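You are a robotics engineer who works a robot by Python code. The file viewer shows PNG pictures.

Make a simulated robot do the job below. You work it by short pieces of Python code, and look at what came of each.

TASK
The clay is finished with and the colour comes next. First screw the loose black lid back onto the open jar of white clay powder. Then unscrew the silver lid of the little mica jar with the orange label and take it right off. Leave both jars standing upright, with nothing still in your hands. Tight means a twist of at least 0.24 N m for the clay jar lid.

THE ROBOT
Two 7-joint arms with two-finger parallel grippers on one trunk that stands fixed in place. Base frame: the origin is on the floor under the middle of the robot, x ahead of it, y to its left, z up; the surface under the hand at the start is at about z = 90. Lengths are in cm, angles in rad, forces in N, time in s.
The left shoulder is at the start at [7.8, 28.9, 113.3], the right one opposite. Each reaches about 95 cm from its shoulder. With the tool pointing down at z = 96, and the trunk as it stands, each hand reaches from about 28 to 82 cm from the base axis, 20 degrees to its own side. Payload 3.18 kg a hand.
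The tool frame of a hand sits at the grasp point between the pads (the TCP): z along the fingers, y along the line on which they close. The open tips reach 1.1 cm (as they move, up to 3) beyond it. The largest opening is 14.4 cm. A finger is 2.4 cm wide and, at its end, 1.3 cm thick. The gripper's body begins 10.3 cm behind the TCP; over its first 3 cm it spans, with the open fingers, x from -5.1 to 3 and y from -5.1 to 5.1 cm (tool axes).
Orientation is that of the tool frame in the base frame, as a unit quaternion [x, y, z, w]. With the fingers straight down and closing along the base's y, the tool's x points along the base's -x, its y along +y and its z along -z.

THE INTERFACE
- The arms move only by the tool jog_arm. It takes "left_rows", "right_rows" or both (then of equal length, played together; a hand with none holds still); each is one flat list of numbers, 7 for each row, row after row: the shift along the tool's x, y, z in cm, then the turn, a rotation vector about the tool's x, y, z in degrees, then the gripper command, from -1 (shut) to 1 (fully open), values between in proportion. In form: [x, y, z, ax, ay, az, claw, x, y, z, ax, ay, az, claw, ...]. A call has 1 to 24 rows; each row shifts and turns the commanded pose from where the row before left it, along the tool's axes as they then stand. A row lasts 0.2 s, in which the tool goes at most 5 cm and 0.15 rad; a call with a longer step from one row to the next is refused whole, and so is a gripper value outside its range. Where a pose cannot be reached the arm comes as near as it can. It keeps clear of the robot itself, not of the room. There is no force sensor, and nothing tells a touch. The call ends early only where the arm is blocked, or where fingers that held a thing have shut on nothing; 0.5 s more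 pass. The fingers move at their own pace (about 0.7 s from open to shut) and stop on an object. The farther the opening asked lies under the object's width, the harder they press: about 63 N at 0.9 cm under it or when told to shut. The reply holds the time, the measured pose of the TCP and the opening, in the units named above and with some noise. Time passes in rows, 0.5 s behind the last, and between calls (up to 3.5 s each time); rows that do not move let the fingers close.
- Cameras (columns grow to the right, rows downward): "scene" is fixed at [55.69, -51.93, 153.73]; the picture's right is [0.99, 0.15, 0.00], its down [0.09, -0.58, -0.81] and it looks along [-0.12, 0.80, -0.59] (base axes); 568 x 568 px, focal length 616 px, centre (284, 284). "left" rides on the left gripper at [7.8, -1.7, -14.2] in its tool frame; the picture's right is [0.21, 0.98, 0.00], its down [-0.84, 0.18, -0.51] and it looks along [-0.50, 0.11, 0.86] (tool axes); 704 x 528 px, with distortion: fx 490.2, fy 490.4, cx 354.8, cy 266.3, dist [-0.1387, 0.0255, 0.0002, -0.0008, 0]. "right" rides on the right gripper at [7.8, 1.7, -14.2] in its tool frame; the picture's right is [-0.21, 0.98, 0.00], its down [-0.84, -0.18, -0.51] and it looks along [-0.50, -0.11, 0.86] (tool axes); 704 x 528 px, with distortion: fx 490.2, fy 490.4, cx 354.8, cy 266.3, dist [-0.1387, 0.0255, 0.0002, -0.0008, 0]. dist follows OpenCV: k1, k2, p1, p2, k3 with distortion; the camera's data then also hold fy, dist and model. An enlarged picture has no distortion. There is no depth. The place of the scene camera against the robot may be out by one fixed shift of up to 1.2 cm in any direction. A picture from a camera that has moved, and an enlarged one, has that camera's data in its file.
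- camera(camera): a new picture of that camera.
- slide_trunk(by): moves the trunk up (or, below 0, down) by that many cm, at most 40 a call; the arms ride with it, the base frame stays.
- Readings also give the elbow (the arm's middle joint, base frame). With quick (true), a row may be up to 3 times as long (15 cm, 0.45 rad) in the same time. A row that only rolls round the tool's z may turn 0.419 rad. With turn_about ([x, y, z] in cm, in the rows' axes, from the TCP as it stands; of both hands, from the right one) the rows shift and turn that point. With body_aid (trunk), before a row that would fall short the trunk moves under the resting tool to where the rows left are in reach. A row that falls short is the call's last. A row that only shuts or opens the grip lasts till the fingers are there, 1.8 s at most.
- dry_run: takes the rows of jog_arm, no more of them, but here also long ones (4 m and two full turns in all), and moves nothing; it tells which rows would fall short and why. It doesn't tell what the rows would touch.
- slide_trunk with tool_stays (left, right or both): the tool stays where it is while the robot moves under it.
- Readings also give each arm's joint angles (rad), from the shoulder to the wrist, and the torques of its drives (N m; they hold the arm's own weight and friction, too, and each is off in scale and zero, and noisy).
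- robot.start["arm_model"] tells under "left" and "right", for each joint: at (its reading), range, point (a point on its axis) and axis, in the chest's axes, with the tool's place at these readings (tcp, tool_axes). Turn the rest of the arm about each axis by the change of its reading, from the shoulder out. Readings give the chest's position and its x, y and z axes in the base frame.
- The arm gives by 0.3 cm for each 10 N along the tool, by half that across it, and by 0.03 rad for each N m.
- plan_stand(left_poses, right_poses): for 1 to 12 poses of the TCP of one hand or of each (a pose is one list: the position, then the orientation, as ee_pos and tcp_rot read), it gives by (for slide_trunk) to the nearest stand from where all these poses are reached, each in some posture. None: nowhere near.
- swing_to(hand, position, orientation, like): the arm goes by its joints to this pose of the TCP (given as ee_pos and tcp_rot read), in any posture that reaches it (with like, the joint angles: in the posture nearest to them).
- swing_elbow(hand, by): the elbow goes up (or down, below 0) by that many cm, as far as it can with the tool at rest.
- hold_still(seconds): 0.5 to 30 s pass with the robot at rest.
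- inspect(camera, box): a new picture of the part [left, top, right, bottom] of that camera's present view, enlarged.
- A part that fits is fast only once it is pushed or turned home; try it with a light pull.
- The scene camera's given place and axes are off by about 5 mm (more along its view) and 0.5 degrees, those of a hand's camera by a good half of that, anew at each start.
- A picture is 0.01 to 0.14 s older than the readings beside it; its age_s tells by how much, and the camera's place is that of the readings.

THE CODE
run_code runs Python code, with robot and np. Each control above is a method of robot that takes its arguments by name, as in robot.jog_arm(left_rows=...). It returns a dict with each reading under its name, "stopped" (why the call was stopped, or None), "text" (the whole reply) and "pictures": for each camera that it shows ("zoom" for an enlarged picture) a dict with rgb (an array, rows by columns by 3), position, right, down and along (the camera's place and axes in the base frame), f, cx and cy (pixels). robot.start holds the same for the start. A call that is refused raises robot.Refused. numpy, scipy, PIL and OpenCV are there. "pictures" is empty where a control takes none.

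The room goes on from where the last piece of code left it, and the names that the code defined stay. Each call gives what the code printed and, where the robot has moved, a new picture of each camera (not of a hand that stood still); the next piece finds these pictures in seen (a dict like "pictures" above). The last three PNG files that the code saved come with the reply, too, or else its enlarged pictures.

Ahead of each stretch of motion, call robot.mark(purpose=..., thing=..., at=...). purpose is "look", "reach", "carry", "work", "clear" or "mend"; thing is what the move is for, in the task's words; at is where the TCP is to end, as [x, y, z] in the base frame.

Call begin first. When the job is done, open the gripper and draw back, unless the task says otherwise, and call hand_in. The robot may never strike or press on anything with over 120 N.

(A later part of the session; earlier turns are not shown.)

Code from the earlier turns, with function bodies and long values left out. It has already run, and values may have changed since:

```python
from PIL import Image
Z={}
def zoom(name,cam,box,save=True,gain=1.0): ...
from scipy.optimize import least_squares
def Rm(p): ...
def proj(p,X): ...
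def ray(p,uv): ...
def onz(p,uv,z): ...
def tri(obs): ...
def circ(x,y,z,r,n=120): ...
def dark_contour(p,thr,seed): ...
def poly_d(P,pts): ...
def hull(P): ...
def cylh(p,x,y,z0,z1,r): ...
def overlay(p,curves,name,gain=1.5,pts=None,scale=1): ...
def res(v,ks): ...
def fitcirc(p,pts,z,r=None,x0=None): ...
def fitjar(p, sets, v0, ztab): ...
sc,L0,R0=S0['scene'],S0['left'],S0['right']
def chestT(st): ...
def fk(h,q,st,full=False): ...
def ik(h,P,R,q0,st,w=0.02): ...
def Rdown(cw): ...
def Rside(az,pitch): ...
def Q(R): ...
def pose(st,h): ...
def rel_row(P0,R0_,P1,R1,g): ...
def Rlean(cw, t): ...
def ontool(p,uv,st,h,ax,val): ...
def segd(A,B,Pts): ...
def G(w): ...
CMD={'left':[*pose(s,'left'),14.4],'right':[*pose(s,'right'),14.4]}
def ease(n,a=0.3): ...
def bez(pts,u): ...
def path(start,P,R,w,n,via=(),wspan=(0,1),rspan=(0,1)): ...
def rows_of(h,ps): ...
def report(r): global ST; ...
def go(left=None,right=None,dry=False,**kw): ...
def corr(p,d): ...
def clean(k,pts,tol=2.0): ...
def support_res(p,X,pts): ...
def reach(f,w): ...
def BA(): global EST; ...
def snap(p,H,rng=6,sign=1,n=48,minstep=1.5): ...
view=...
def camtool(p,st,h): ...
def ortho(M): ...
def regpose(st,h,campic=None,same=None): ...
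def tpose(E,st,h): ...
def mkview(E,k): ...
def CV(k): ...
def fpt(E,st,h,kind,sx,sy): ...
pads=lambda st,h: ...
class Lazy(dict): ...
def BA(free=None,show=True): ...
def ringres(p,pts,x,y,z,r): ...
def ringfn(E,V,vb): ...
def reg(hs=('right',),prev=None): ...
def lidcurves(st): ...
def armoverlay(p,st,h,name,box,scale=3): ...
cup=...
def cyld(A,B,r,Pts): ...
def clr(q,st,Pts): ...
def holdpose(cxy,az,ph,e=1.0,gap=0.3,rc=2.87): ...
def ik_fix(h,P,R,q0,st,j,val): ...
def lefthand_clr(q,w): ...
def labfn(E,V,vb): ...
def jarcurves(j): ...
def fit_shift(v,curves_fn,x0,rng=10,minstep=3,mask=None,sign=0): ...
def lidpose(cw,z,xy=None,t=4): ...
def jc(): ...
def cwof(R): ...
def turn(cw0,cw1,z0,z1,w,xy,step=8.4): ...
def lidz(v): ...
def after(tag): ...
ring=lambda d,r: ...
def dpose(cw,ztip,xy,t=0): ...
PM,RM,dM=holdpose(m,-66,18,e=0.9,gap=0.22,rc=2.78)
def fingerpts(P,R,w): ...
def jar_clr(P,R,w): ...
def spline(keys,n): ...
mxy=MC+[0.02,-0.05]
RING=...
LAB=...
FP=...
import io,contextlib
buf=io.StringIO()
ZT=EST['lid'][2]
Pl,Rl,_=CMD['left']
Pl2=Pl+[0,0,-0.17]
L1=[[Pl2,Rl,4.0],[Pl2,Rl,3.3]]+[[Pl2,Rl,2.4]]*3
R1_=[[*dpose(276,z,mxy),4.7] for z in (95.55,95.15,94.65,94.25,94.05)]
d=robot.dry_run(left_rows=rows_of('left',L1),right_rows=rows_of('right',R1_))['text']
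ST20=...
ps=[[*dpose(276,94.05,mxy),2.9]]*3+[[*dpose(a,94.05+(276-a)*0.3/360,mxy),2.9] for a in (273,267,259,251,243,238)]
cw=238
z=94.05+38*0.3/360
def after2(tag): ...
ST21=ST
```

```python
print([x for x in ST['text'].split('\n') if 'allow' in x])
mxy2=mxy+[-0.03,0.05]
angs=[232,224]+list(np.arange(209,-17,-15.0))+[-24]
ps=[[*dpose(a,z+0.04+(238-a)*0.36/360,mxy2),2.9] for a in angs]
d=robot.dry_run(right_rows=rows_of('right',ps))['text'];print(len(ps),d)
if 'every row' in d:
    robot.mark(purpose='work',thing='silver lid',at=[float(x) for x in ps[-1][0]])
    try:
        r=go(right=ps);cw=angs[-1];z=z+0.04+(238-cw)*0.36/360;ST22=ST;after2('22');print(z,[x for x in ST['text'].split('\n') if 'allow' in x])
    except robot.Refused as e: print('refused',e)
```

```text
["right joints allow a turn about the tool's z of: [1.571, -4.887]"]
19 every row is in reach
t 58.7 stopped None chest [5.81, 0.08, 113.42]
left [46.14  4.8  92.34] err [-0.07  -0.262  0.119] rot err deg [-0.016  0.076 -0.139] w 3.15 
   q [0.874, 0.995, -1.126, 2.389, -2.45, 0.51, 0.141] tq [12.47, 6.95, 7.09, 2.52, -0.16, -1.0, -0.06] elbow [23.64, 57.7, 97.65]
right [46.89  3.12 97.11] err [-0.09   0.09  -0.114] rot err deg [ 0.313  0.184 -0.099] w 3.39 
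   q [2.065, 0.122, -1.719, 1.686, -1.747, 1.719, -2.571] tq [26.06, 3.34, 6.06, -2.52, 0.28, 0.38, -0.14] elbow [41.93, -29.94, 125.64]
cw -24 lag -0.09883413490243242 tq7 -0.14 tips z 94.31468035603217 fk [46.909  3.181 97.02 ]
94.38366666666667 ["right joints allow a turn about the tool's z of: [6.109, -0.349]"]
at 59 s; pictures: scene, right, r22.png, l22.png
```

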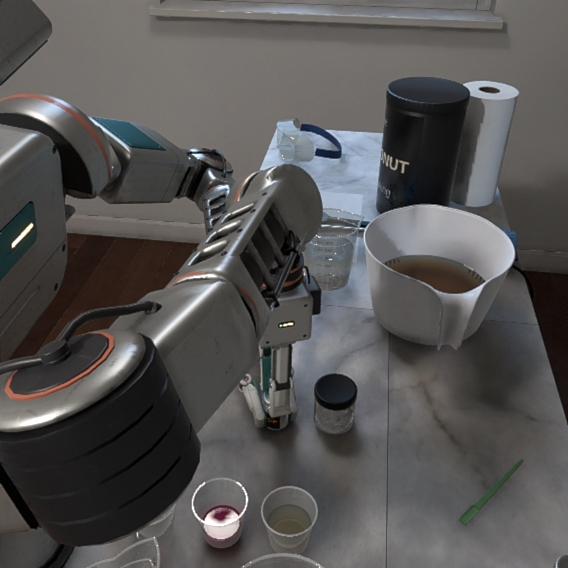

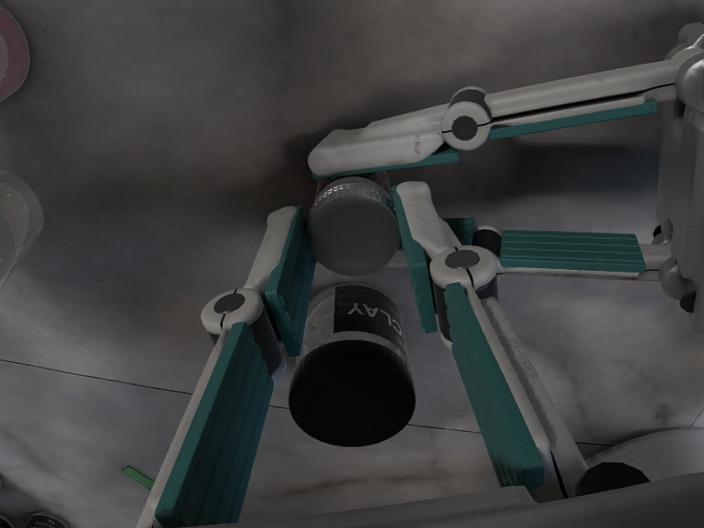

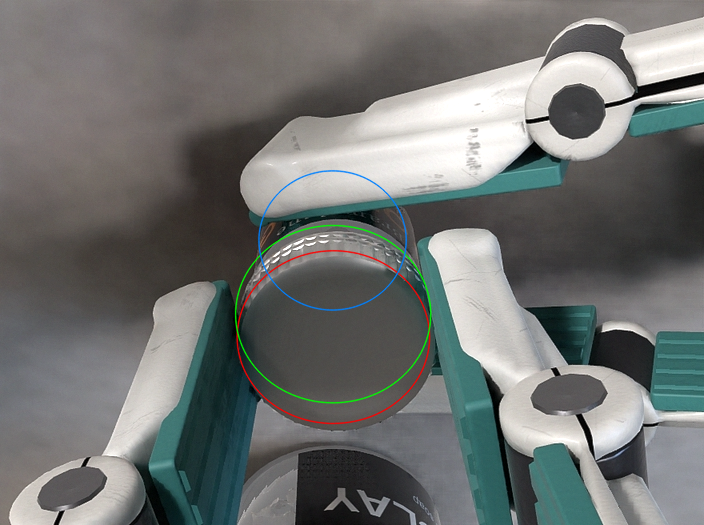

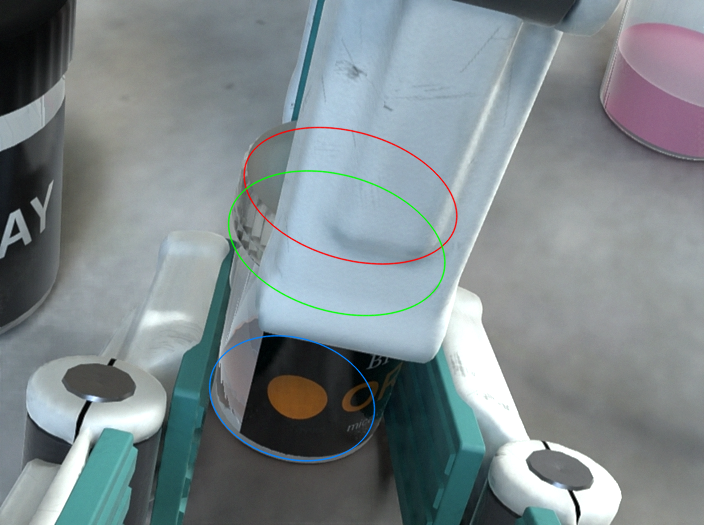

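```python
ps=[[*dpose(cw-4*i,z,mxy2),2.9] for i in range(1,20)]
print(robot.dry_run(right_rows=rows_of('right',ps))['text'])
for st in (ST20,ST21,ST22): print(fk('left',st['left_joint angles'],st)[0],tpose(EST,st,'left')[0],fk('right',st['right_joint angles'],st)[0],tpose(EST,st,'right')[0])
for d_ in (20,24,28,32):
    q,e=ik_fix('right',*dpose(cw-d_,z,mxy2),ST['right_joint angles'],ST,6,-2.95);print(d_,q,round(e,2),fk('right',q,ST,True)[2][3])
view('s22','scene',[230,362,324,456],1.7,True);
```

```text
right hand would fall short: row 8, 9, 10, 11, 12, 13, 14, 15, 16, 17, 18, 19 (row 8: joint 7 at its end (1 is at the shoulder); short by 0.0 cm and 0.07 rad; another posture of the arm reaches the last pose; with body_aid the robot looks for a place from which the rows are in reach)
[46.172  5.01  92.212] [46.043  4.973 92.307] [46.962  3.056 96.76 ] [47.007  2.91  96.822]
[46.102  4.94  92.148] [46.039  4.933 92.299] [46.972  3.184 96.74 ] [47.013  3.163 96.856]
[46.153  4.951 92.111] [46.14   4.849 92.295] [46.909  3.181 97.02 ] [46.887  3.062 97.083]
20 [ 2.365  0.028 -2.044  1.685 -1.276  1.352 -2.95 ] 0.0 [ 37.457 -27.009 134.403]
24 [ 2.185  0.099 -1.845  1.687 -1.571  1.572 -2.981] 0.05 [ 40.558 -29.375 129.3  ]
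28 [ 2.196  0.103 -1.852  1.717 -1.571  1.541 -3.002] 0.84 [ 40.396 -29.534 129.618]
32 [ 2.212  0.107 -1.862  1.759 -1.571  1.496 -3.002] 1.96 [ 40.136 -29.694 130.114]
at 59 s; pictures: scene, s22.png
```

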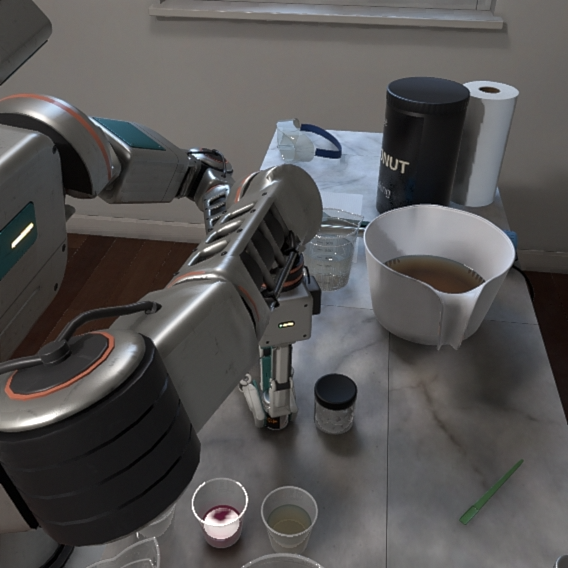

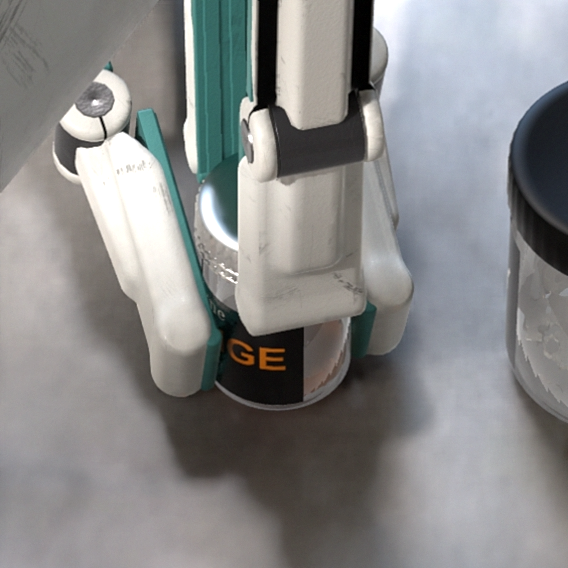

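```python
ps=[[*dpose(a,zz,mxy2),2.9] for a,zz in ((-31,z+0.01),(-39,z+0.02),(-47,z+0.03),(-47,z+0.2),(-47,z+0.43))]
robot.mark(purpose='work',thing='silver lid',at=[float(x) for x in ps[-1][0]])
r=go(right=ps);cw=-47;z_on=z;z=z+0.43;ST23=ST;after2('23')
for st in (ST22,ST23): print(fk('left',st['left_joint angles'],st)[0],tpose(EST,st,'left')[0],fk('right',st['right_joint angles'],st)[0],tpose(EST,st,'right')[0])
view('s23','scene',[230,362,324,456],1.7,True);
```

```text
t 60.0 stopped None chest [5.81, 0.07, 113.42]
left [46.17  4.91 92.4 ] err [-0.04  -0.152  0.179] rot err deg [-0.201  0.086 -0.081] w 3.15 
   q [0.874, 0.997, -1.124, 2.389, -2.449, 0.508, 0.143] tq [11.37, 7.09, 5.43, 2.33, -0.03, -0.26, -0.12] elbow [23.76, 57.85, 97.99]
right [46.89  3.05 97.27] err [-0.09   0.02  -0.384] rot err deg [0.059 0.151 0.029] w 3.39 
   q [2.082, 0.119, -1.735, 1.684, -1.723, 1.702, -2.974] tq [27.99, 4.65, 7.4, -2.81, -0.01, 0.23, -0.15] elbow [41.94, -29.74, 126.37]
cw -47 lag 0.02903526412711699 tq7 -0.15 tips z 94.41444426411701 fk [46.925  3.157 97.128]
[46.153  4.951 92.111] [46.14   4.849 92.295] [46.909  3.181 97.02 ] [46.887  3.062 97.083]
[46.23   5.021 92.196] [46.14   4.936 92.378] [46.925  3.157 97.128] [46.894  3.097 97.186]
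at 60 s; pictures: scene, right, r23.png, l23.png, s23.png
```

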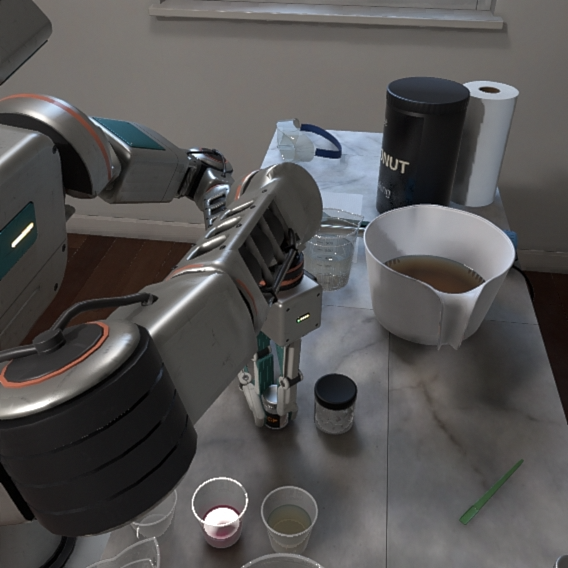

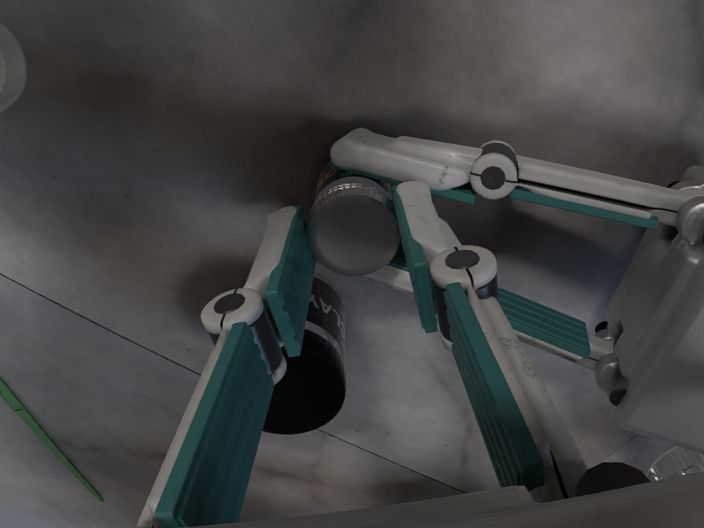

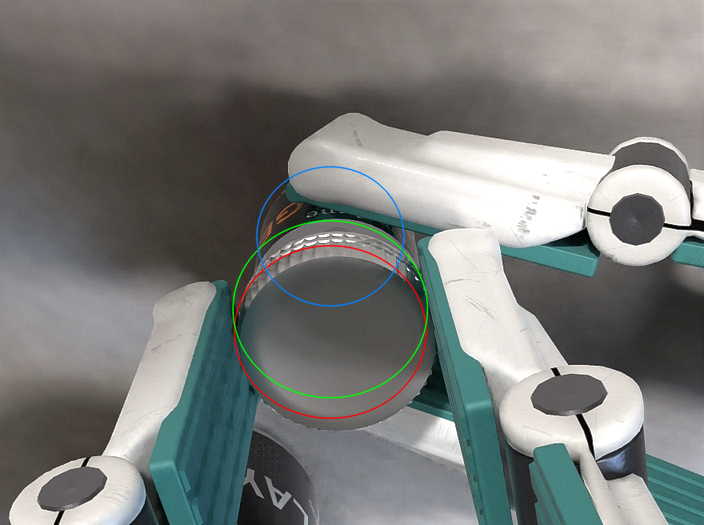

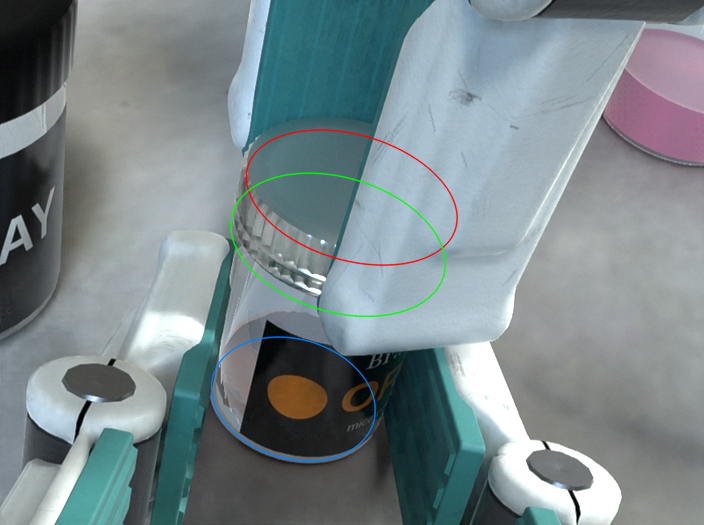

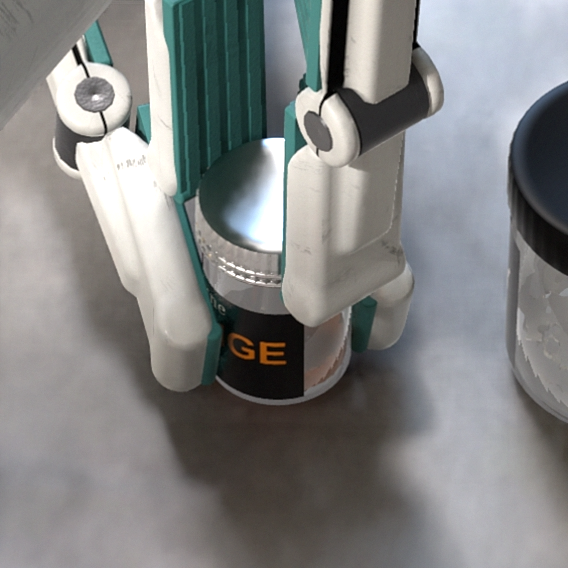

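```python
z0=z_on-0.06
ps=[[*dpose(-47,z0,mxy2),2.9],[*dpose(-47,z0,mxy2),2.9],[*dpose(-47,z0,mxy2),4.5],[*dpose(-47,z0+0.1,mxy2),4.5]]
for a,zz in zip((-40,-22,-2,18,38,58,76,86),(0.22,0.25,0.25,0.22,0.12,0.02,-0.06,-0.08)): ps.append([*dpose(a,z0+zz,mxy2),4.5])
zg=z0-0.08
ps+=[[*dpose(86,zg,mxy2),4.5]]+[[*dpose(86,zg,mxy2),2.9]]*3
for a,zz in zip((79,66,51,36,21,12),(0.0,0.06,0.12,0.18,0.24,0.3)): ps.append([*dpose(a,zg+zz,mxy2),2.9])
ps.append([*dpose(12,zg+0.55,mxy2),2.9])
d=robot.dry_run(right_rows=rows_of('right',ps))['text'];print(len(ps),d)
if 'every row' in d:
    robot.mark(purpose='work',thing='silver lid',at=[float(x) for x in ps[-1][0]])
    r=go(right=ps);cw=12;z=zg+0.55;ST24=ST;after2('24')
    for st in (ST22,ST23,ST24): print(fk('left',st['left_joint angles'],st)[0],tpose(EST,st,'left')[0],fk('right',st['right_joint angles'],st)[0],tpose(EST,st,'right')[0])
    view('s24','scene',[230,362,324,456],1.7,True);
```

```text
23 every row is in reach
t 66.1 stopped None chest [5.85, 0.06, 113.44]
left [46.16  4.93 92.34] err [-0.05  -0.132  0.119] rot err deg [-0.201  0.086 -0.081] w 3.15 
   q [0.874, 0.998, -1.124, 2.389, -2.447, 0.503, 0.141] tq [11.96, 5.95, 7.24, 3.27, -0.17, -1.09, 0.02] elbow [23.69, 58.05, 97.71]
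right [46.86  3.12 97.55] err [-0.12   0.09  -0.084] rot err deg [0.012 0.114 0.066] w 3.42 
   q [2.047, 0.122, -1.691, 1.681, -1.78, 1.763, -1.958] tq [25.15, 3.5, 7.26, -3.05, 0.26, -0.1, -0.08] elbow [42.34, -30.15, 125.25]
cw 12 lag 0.06593659122140139 tq7 -0.08 tips z 94.6304813767545 fk [46.867  3.135 97.337]
[46.153  4.951 92.111] [46.14   4.849 92.295] [46.909  3.181 97.02 ] [46.887  3.062 97.083]
[46.23   5.021 92.196] [46.14   4.936 92.378] [46.925  3.157 97.128] [46.894  3.097 97.186]
[46.259  5.009 92.274] [46.168  4.94  92.271] [46.867  3.135 97.337] [46.856  3.033 97.41 ]
at 66 s; pictures: scene, right, r24.png, l24.png, s24.png
```

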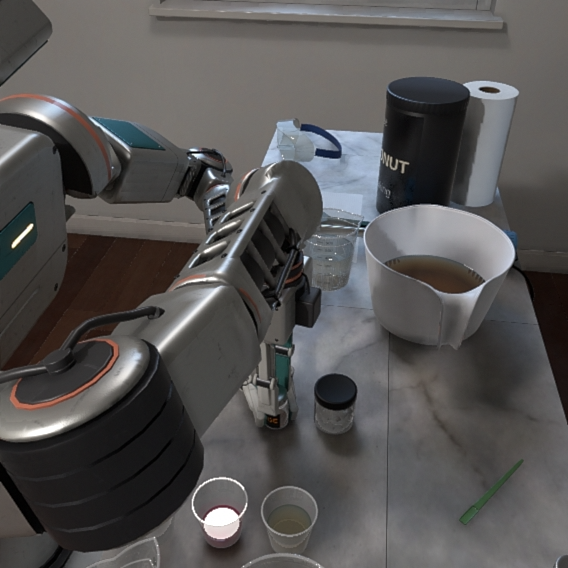

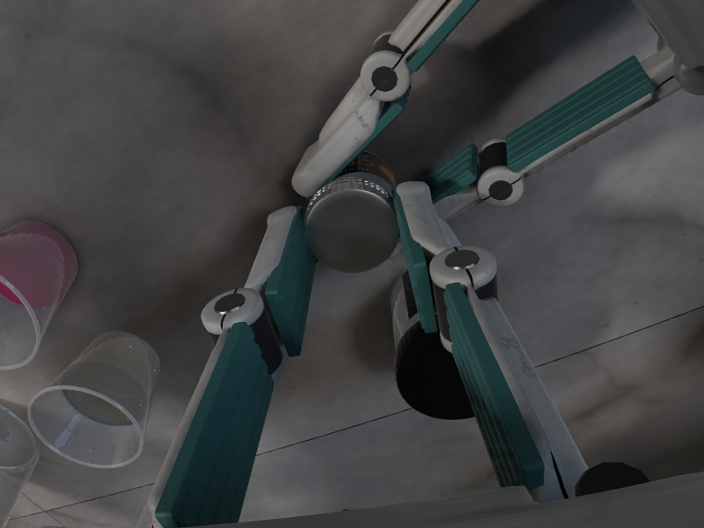

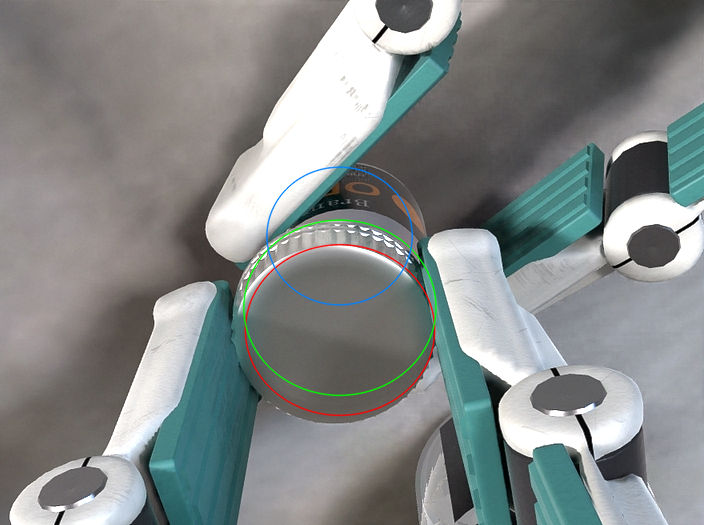

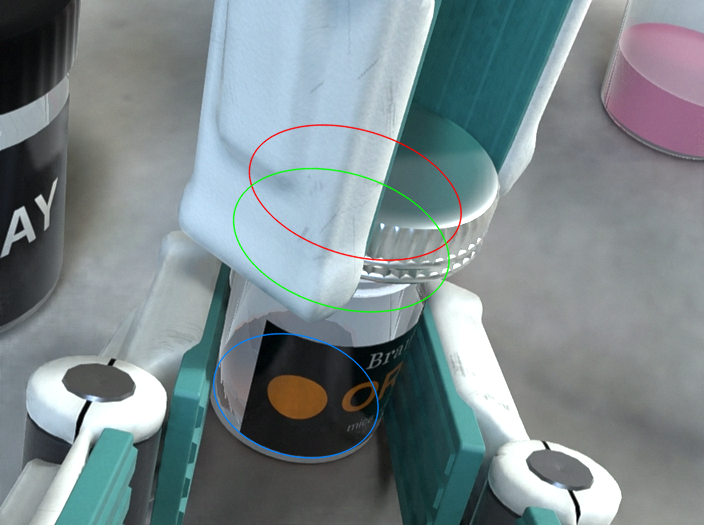

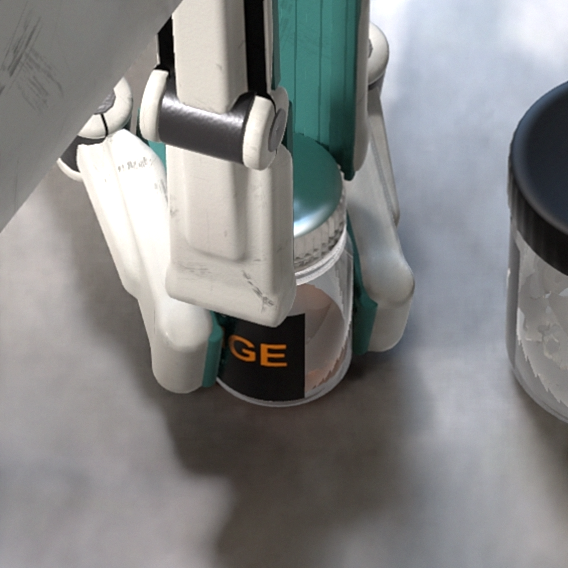

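```python
ps=[[*dpose(12,z+dz,mxy2),2.9] for dz in (0.25,0.8,1.5,1.9)]
robot.mark(purpose='carry',thing='silver lid',at=[float(x) for x in ps[-1][0]])
r=go(right=ps);z=z+1.9;ST25=ST;reg(('left','right'))
Pt,Rt=tpose(EST,ST,'right');print(Pt,pads(ST,'right'))
for k,cam,box in (('r25','right',[250,110,470,290]),('l25','left',[240,30,530,290]),('s25','scene',[230,350,324,444])): view(k,cam,box,1.8,True)
```

```text
t 67.3 stopped None chest [5.85, 0.06, 113.44]
left [46.13  4.91 92.34] err [-0.08  -0.152  0.119] rot err deg [-0.201  0.086 -0.081] w 3.15 
   q [0.873, 0.998, -1.124, 2.389, -2.447, 0.504, 0.141] tq [12.88, 5.35, 7.05, 3.28, -0.1, -1.24, -0.06] elbow [23.76, 57.94, 97.68]
right [46.93  3.09 99.35] err [-0.05   0.06  -0.184] rot err deg [ 0.012  0.114 -0.048] w 3.42 
   q [2.08, 0.122, -1.677, 1.663, -1.759, 1.791, -1.986] tq [26.01, 3.05, 7.11, -3.39, 0.23, -0.1, -0.17] elbow [42.05, -30.27, 126.22]
[46.931  3.024 99.348] [array([[ 46.13 ,   4.983,  96.568],
       [ 48.451,   4.488,  96.564],
       [ 48.505,   4.687, 102.217],
       [ 46.184,   5.182, 102.222]]), array([[ 45.399,   1.554,  96.573],
       [ 47.72 ,   1.059,  96.569],
       [ 47.691,   0.871, 102.223],
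       [ 45.37 ,   1.366, 102.228]])]
at 67 s; pictures: scene, right, r25.png, l25.png, s25.png
```

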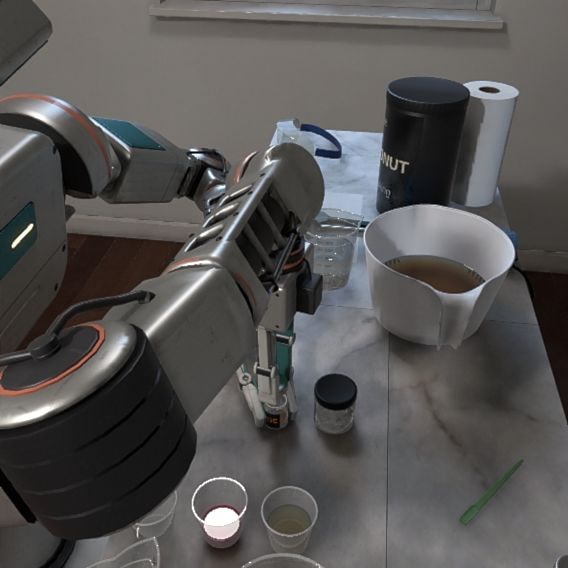

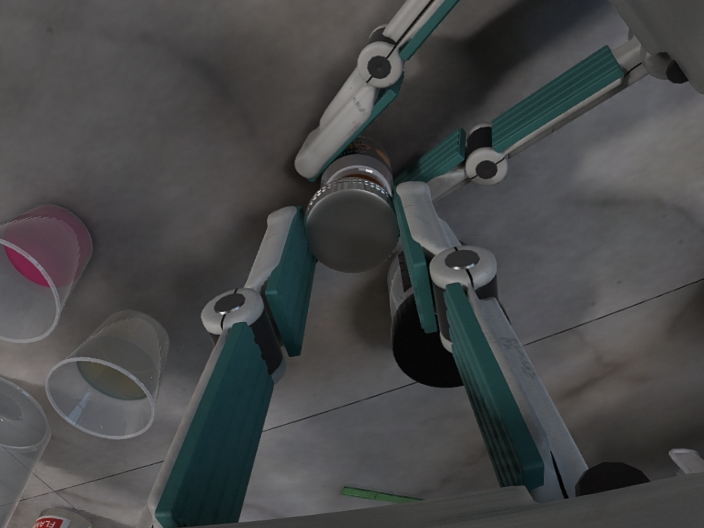

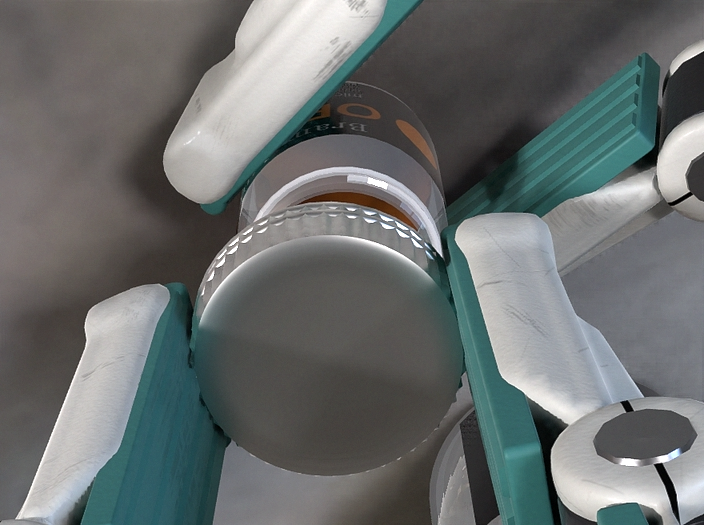

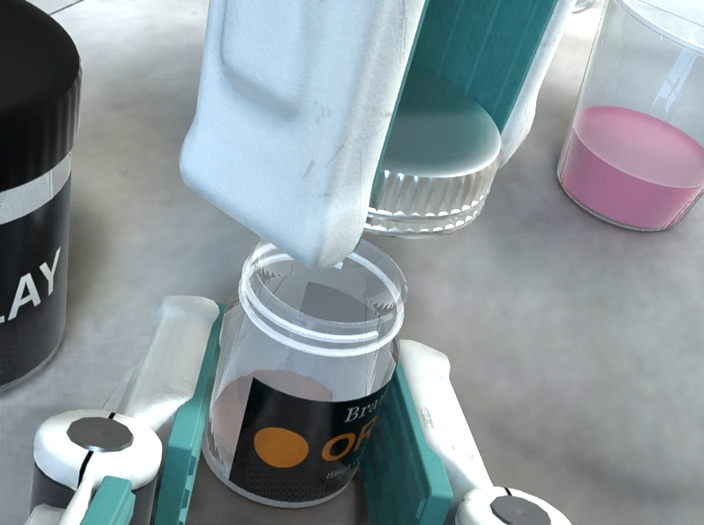

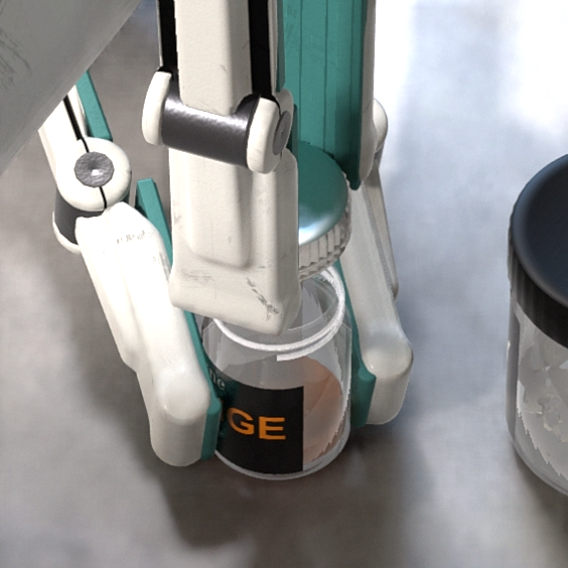

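```python
m=EST['mica'];b=EST['lab'];hl=m[2]-b[3]
obs=[('r25',hl,m[3],[(197,350),(225,280),(325,235),(420,268),(463,350),(420,440),(330,474),(240,445)]),('r25',0,b[4],[(215,255),(270,212),(325,201),(390,216),(440,255)]),
('l25',hl,m[3],[(420,73),(470,98),(501,142),(480,170),(430,177),(390,170)]),('l25',0,b[4],[(370,233),(415,238),(455,230),(483,205)]),('s25',0,b[4],[(300,280),(325,268),(345,247)]),('s25',hl,m[3],[(305,143),(335,163),(348,197),(335,226),(302,245)])]
o=least_squares(lambda v:np.concatenate([ringres(CV(k),pts,v[0],v[1],v[2]+dz,r_) for k,dz,r_,pts in obs]),[46.8,3.1,96.5]);print('lid bottom',o.x,np.abs(o.fun).mean(),'cmd tip z',z)
silver=o.x.copy()
obs=[('l25',[(204,448),(222,482),(260,503),(300,508),(335,497),(357,472)]),('s25',[(225,462),(250,475),(280,479),(315,471),(343,447)])]
o=least_squares(lambda v:np.concatenate([ringres(CV(k),pts,v[0],v[1],v[2]+0.15,m[4]) for k,pts in obs]),[46.9,3.2,90]);print('jar bottom',o.x,np.abs(o.fun).mean(),ZT)
obs=[('l25',[(244,268),(262,300),(310,322),(360,324),(395,310),(407,285),(390,258),(365,241)]),('s25',[(225,327),(255,341),(290,340),(325,322),(340,293)])]
o=least_squares(lambda v:np.concatenate([ringres(CV(k),pts,v[0],v[1],v[2],v[3]) for k,pts in obs]),[46.9,3.2,94.7,1.4]);print('jar rim',o.x,np.abs(o.fun).mean())
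SP=np.array([53.0,-4.3]);zdown=z-(silver[2]-ZT)-0.1
kr=[[*mxy2,z],[48.2,1.3,z+0.05],[51.2,-2.2,95.8],[52.8,-4.1,93.3],[*SP,91.3],[*SP,zdown]]
psr=[[*dpose(12,k[2],k[:2]),2.9] for k in spline(kr,13)]
for P,R,w in psr: print(P,jar_clr(P,R,3.5),cyld(np.array([50.9,-13.6,90]),np.array([50.9,-13.6,96.5]),3.1,fingerpts(P,R,4.8)).round(1))
print(robot.dry_run(right_rows=rows_of('right',psr))['text'])
```

```text
lid bottom [46.758  3.061 96.587] 0.959168898675426 cmd tip z 96.69366666666667
jar bottom [46.872  3.247 90.087] 1.0970230281108038 89.98462380626746
jar rim [46.973  3.127 94.491  1.398] 2.4019004468475367
[47.1    2.849 99.547] [3.03 1.86 6.73] 9.7
[47.465  2.312 99.573] [2.6  1.89 6.75] 9.1
[48.093  1.441 99.584] [1.98 1.9  6.76] 8.1
[48.98   0.337 99.501] [1.35 1.82 6.68] 6.9
[49.924 -0.749 99.239] [1.   1.68 6.42] 5.7
[50.816 -1.755 98.855] [1.16 2.13 6.04] 4.7
[51.592 -2.666 98.324] [1.75 2.94 5.5 ] 3.8
[52.337 -3.561 97.337] [2.49 3.98 4.52] 3.1
[52.798 -4.098 96.148] [2.9  4.66 3.33] 2.7
[52.975 -4.275 94.785] [2.82 4.91 1.97] 2.1
[53.    -4.3   93.694] [2.36 4.86 0.87] 1.7
[53.    -4.3   93.048] [2.23 4.7  0.23] 1.7
[53.    -4.3   92.831] [2.21 4.66 0.01] 1.7
every row is in reach
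at 67 s; pictures: scene
```

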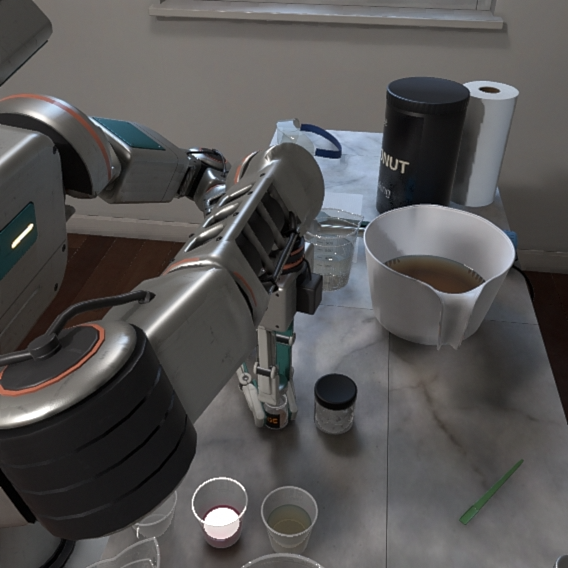

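```python
zdown=ZT+0.16
kr=[[*mxy2,z],[48.0,1.2,z+0.05],[51.0,-2.4,95.8],[52.8,-4.1,93.3],[*SP,91.3],[*SP,zdown]]
psr=[[*dpose(12,k[2],k[:2]),2.9] for k in spline(kr,13)]
Pl,Rl,_=CMD['left']
psl=[[Pl+[0,0,-0.2*min(1,(i+1)/6)],Rl,2.4] for i in range(13)]
robot.mark(purpose='carry',thing='silver lid',at=[float(x) for x in psr[-1][0]])
r=go(left=psl,right=psr);ST26=ST;reg(('left','right'));print(pads(ST,'right'),pads(ST,'left'))
for k,cam,box in (('r26','right',[250,110,470,290]),('s26l','scene',[280,420,380,520]),('s26','scene',[230,350,324,444])): view(k,cam,box,1.8,True)
```

```text
t 70.2 stopped None chest [5.82, 0.06, 113.45]
left [46.11  4.92 92.32] err [-0.1   -0.142  0.299] rot err deg [-0.317 -0.14   0.076] w 3.15 
   q [0.867, 0.998, -1.124, 2.388, -2.449, 0.496, 0.14] tq [10.46, 6.1, 5.17, 2.17, 0.05, -0.26, -0.06] elbow [23.56, 57.84, 97.89]
right [53.04 -4.17 92.94] err [ 0.04   0.13  -0.045] rot err deg [-0.114  0.012 -0.048] w 3.42 
   q [1.988, 0.278, -1.791, 1.667, -1.822, 1.693, -2.108] tq [26.05, 2.39, 6.69, -2.23, -0.2, -0.15, -0.02] elbow [42.34, -35.69, 122.45]
[array([[52.261, -2.257, 90.122],
       [54.583, -2.752, 90.12 ],
       [54.63 , -2.55 , 95.774],
       [52.309, -2.055, 95.775]]), array([[51.53 , -5.685, 90.127],
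       [53.852, -6.18 , 90.126],
       [53.816, -6.366, 95.78 ],
       [51.495, -5.871, 95.782]])] [array([[45.867,  1.597, 92.535],
       [45.571,  2.254, 90.274],
       [43.195,  7.093, 91.989],
       [43.491,  6.437, 94.251]]), array([[48.821,  2.916, 92.532],
       [48.526,  3.573, 90.27 ],
       [46.512,  8.574, 91.985],
       [46.808,  7.917, 94.247]])]
at 70 s; pictures: scene, right, r26.png, s26l.png, s26.png
```

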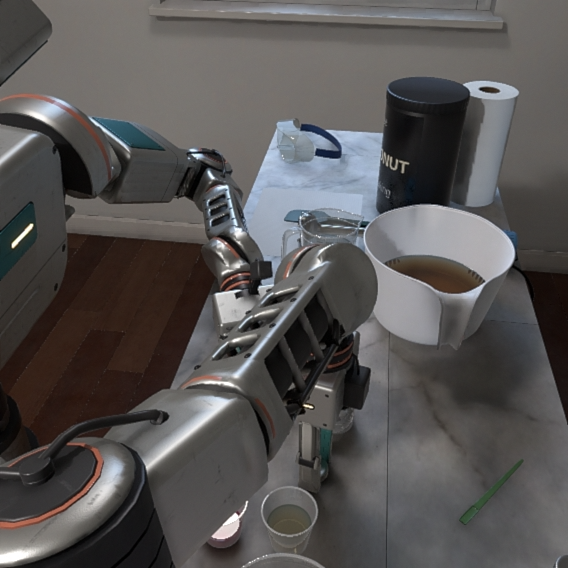

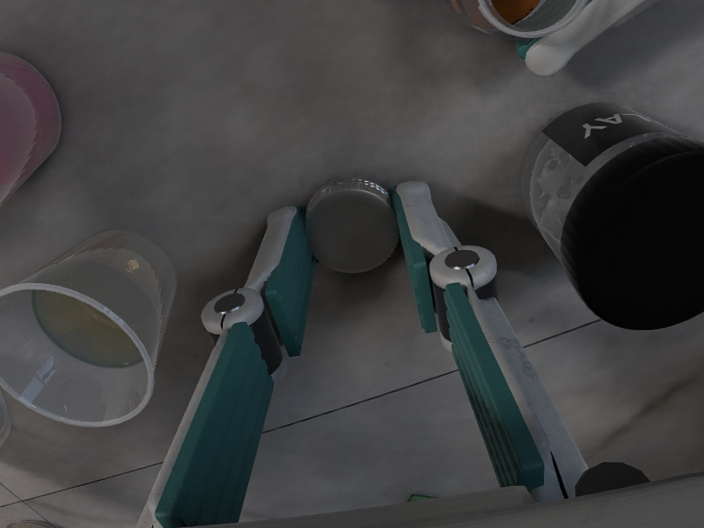

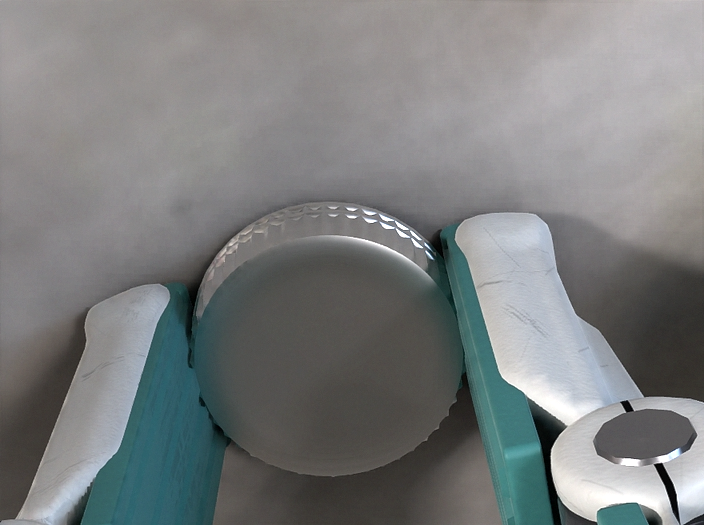

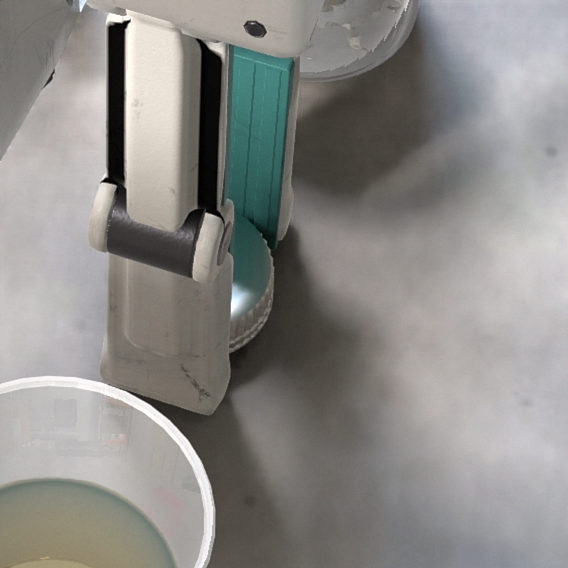

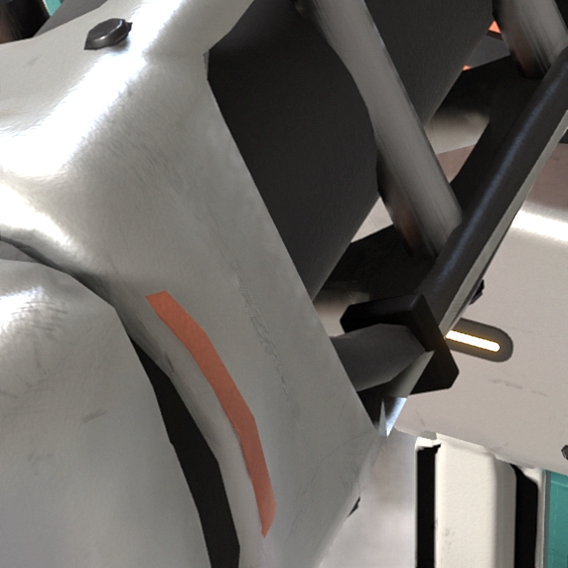

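```python
Pl,Rl,_=CMD['left'];Pl1=Pl+[0,0,0.25];t0_=Pl1+2.8*Rl[:,2]
keys=[[*t0_,-66,18],[*(t0_-2.2*dM+[0,0,1.3]),-66,19],[*(t0_-4.2*dM+[0,0,4.8]),-66.5,25],[*(t0_-6*dM+[0.3,0.3,9.5]),-68,33],[*(t0_-7.5*dM+[0.7,0.8,14]),-70,40]]
psl=[[Pl1,Rl,4.8]]*3+[[k[:3]-2.8*Rside(k[3],k[4])[:,2],Rside(k[3],k[4]),4.8 if k[2]<99 else 9] for k in spline(keys,12)]
kr=[[*SP,zdown+0.05],[*SP,94],[52.6,-4.8,99],[50.5,-8.5,104.5],[47,-13,108]]
psr=[[*dpose(12,zdown,SP),4.7]]*3+[[*dpose(12,k[2],k[:2]),4.7 if k[2]<100 else 9] for k in spline(kr,12)]
q=np.array(ST['left_joint angles']);MC=np.array([46.92,3.2]);ok=True
for P,R,w in psl[2:]:
    q,e=ik('left',P,R,q,ST);cc=clr(q,ST,cup);jj=jar_clr(P,R,w);print(P,round(q[3],2),round(e,2),cc,jj);ok&=bool(cc.min()>2 and jj.min()>0.15)
d=robot.dry_run(left_rows=rows_of('left',psl),right_rows=rows_of('right',psr))['text'];print(d,ok)
if ok and 'every row' in d:
    robot.mark(purpose='clear',thing='silver lid and little mica jar',at=[float(x) for x in psr[-1][0]])
    r=go(left=psl,right=psr);ST27=ST;reg(('left','right'))
    view('s27','scene',[240,350,390,500],1.6,True);view('l27','left',[150,0,520,280],1.7,True)
```

```text
[46.21   5.062 92.271] 2.39 0.0 [4.5 4.5 4.4] [0.86 0.43 0.21]
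[46.086  5.34  92.391] 2.4 0.0 [4.6 4.4 4.3] [0.94 0.43 0.33]
[45.735  6.127 92.826] 2.41 0.0 [4.6 4.1 4.1] [1.26 0.43 0.75]
[45.269  7.174 93.758] 2.44 0.0 [4.7 4.  4.1] [1.91 0.72 1.65]
[44.862  8.034 95.382] 2.48 0.0 [5.4 4.5 4.6] [2.58 1.45 3.18]
[44.588  8.738 97.251] 2.5 0.0 [6.9 6.  5.8] [3.35 2.58 4.92]
[44.429  9.419 99.047] 2.5 0.0 [8.5 7.9 7. ] [4.46 3.85 6.62]
[ 44.328  10.051 100.879] 2.5 0.0 [10.3 10.2  8.4] [5.39 6.44 8.5 ]
[ 44.265  10.684 102.702] 2.48 0.0 [12.2 12.6  9.8] [ 6.87  7.96 10.25]
[ 44.223  11.329 104.508] 2.45 0.0 [14.1 15.1 11.2] [ 8.49  9.61 11.99]
[ 44.206  11.867 106.008] 2.42 0.0 [15.7 17.1 12.3] [ 9.9  11.04 13.44]
[ 44.207  12.189 106.907] 2.4 0.0 [16.6 18.4 12.9] [10.76 11.91 14.31]
[ 44.209  12.296 107.206] 2.39 0.0 [16.9 18.8 13.1] [11.05 12.21 14.6 ]
every row is in reach True
t 73.7 stopped None chest [5.75, -0.09, 113.61]
left [ 44.14  12.23 107.23] err [-0.069 -0.066  0.024] rot err deg [0.003 0.184 0.05 ] w 9.02 
   q [1.541, 1.096, -1.025, 2.393, -1.738, 1.206, -0.222] tq [14.0, 1.31, 7.14, -3.2, -0.08, -0.93, -0.02] elbow [26.48, 59.98, 111.95]
right [ 47.   -12.92 110.76] err [-0.    0.08 -0.08] rot err deg [-0.102  0.126 -0.048] w 8.99 
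   q [2.327, 0.517, -1.702, 1.817, -1.658, 1.99, -2.309] tq [23.23, 0.62, 6.66, -4.04, 0.21, -0.09, -0.15] elbow [34.75, -44.03, 132.6]
at 74 s; pictures: scene, right, left, s27.png, l27.png
```

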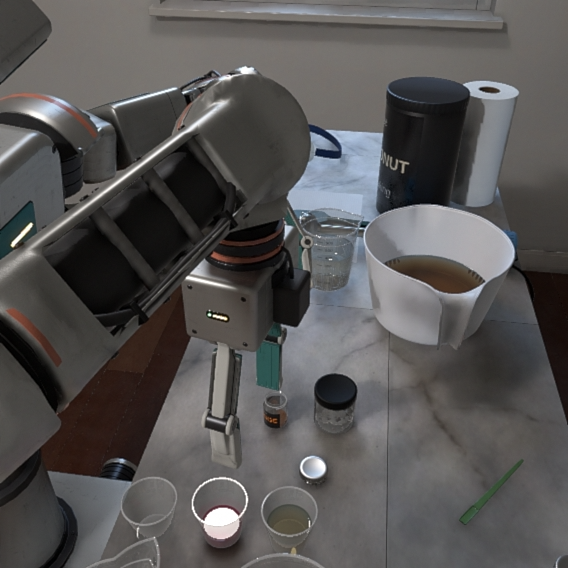

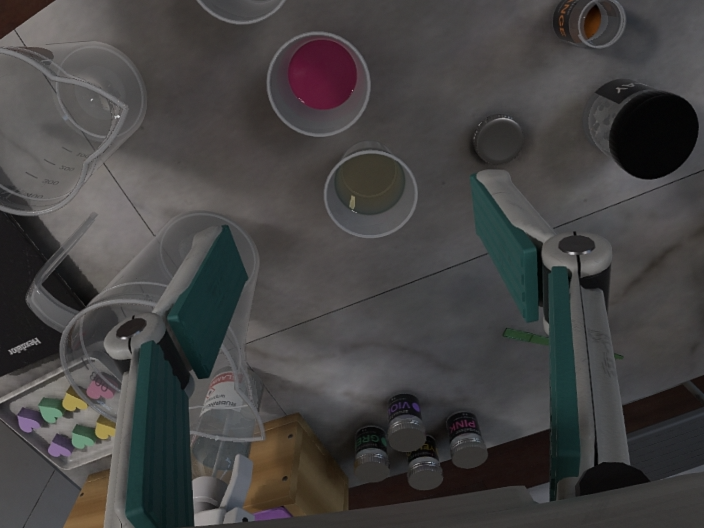

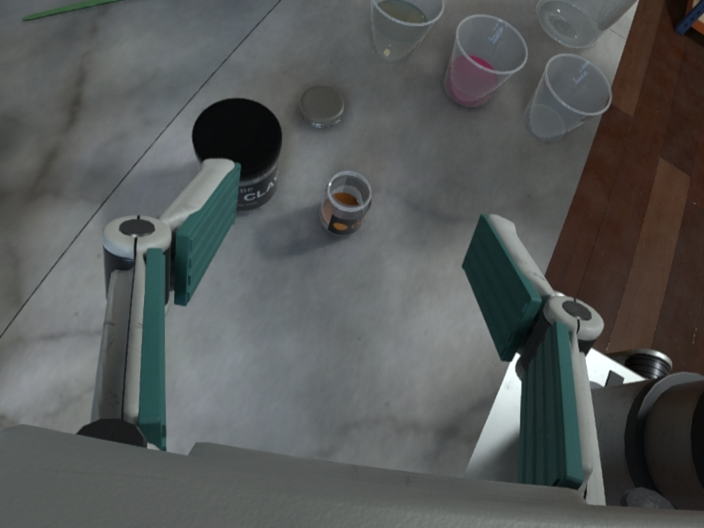

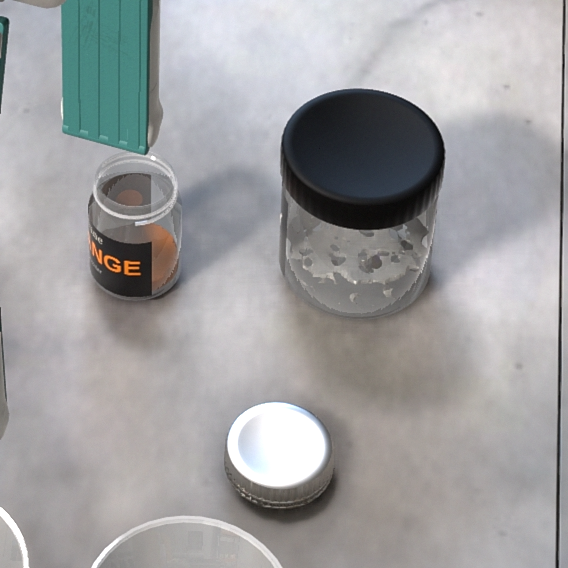

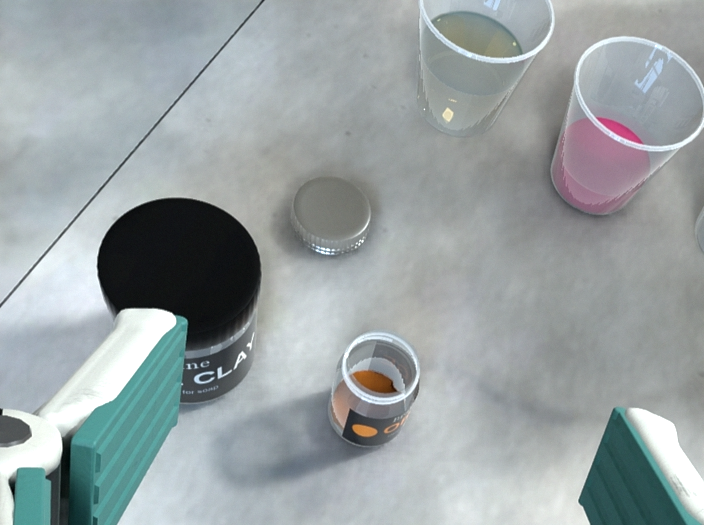

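```python
p=zoom('m_end','scene',[272,198,372,298],save=False)
Image.fromarray(np.hstack([Z['m_s']['rgb'],p['rgb']])).save('cmp1.png')
Image.fromarray(np.hstack([sc['rgb'],seen['scene']['rgb']])).save('cmp2.png')
l=EST['lid']
for k in ('s18','s27'):
    c0=proj(CV(k),[54.5,4.6,95.4])[0]
    print(k,fit_shift(k,lambda x:[(np.vstack([circ(x[0],x[1],94.76,l[4]),circ(x[0],x[1],94.76+l[3],l[4])]),1)],[54.45,4.6],minstep=5)[:2])
```

```text
s18 (array([54.47,  4.64]), np.float64(0.25981479856324086))
s27 (array([54.462,  4.647]), np.float64(0.12498297948614123))
at 74 s; pictures: cmp1.png, cmp2.png
```

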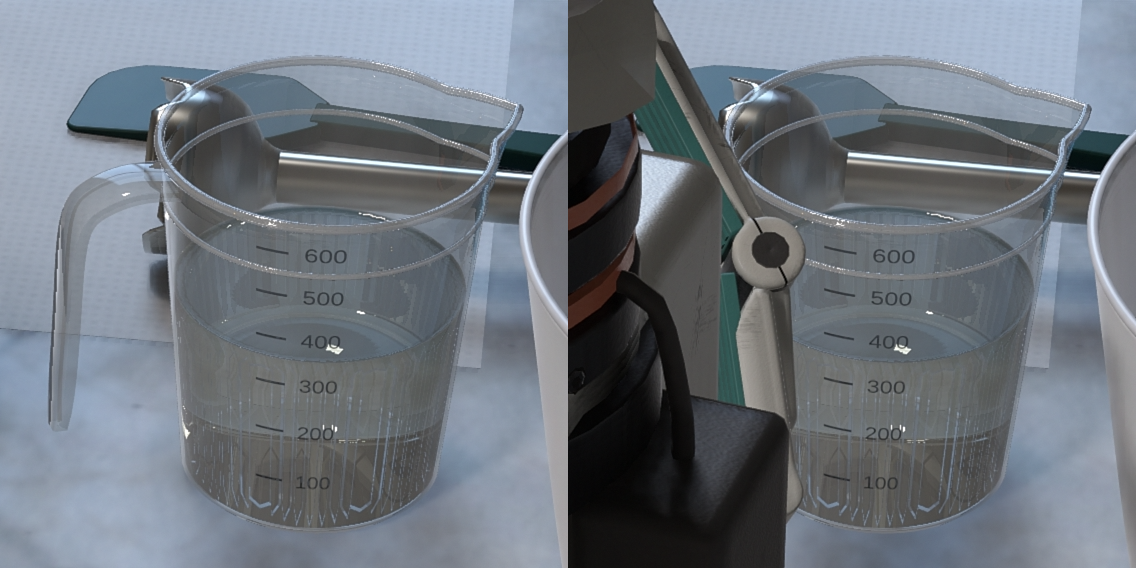

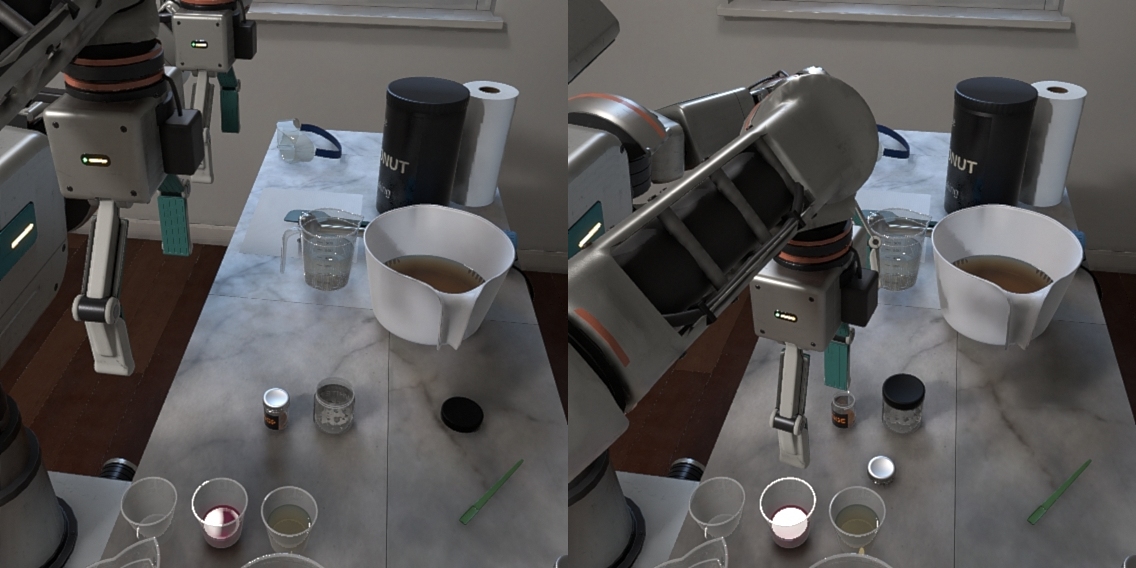

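Request:
hand_in()

```text
Handed in.
```

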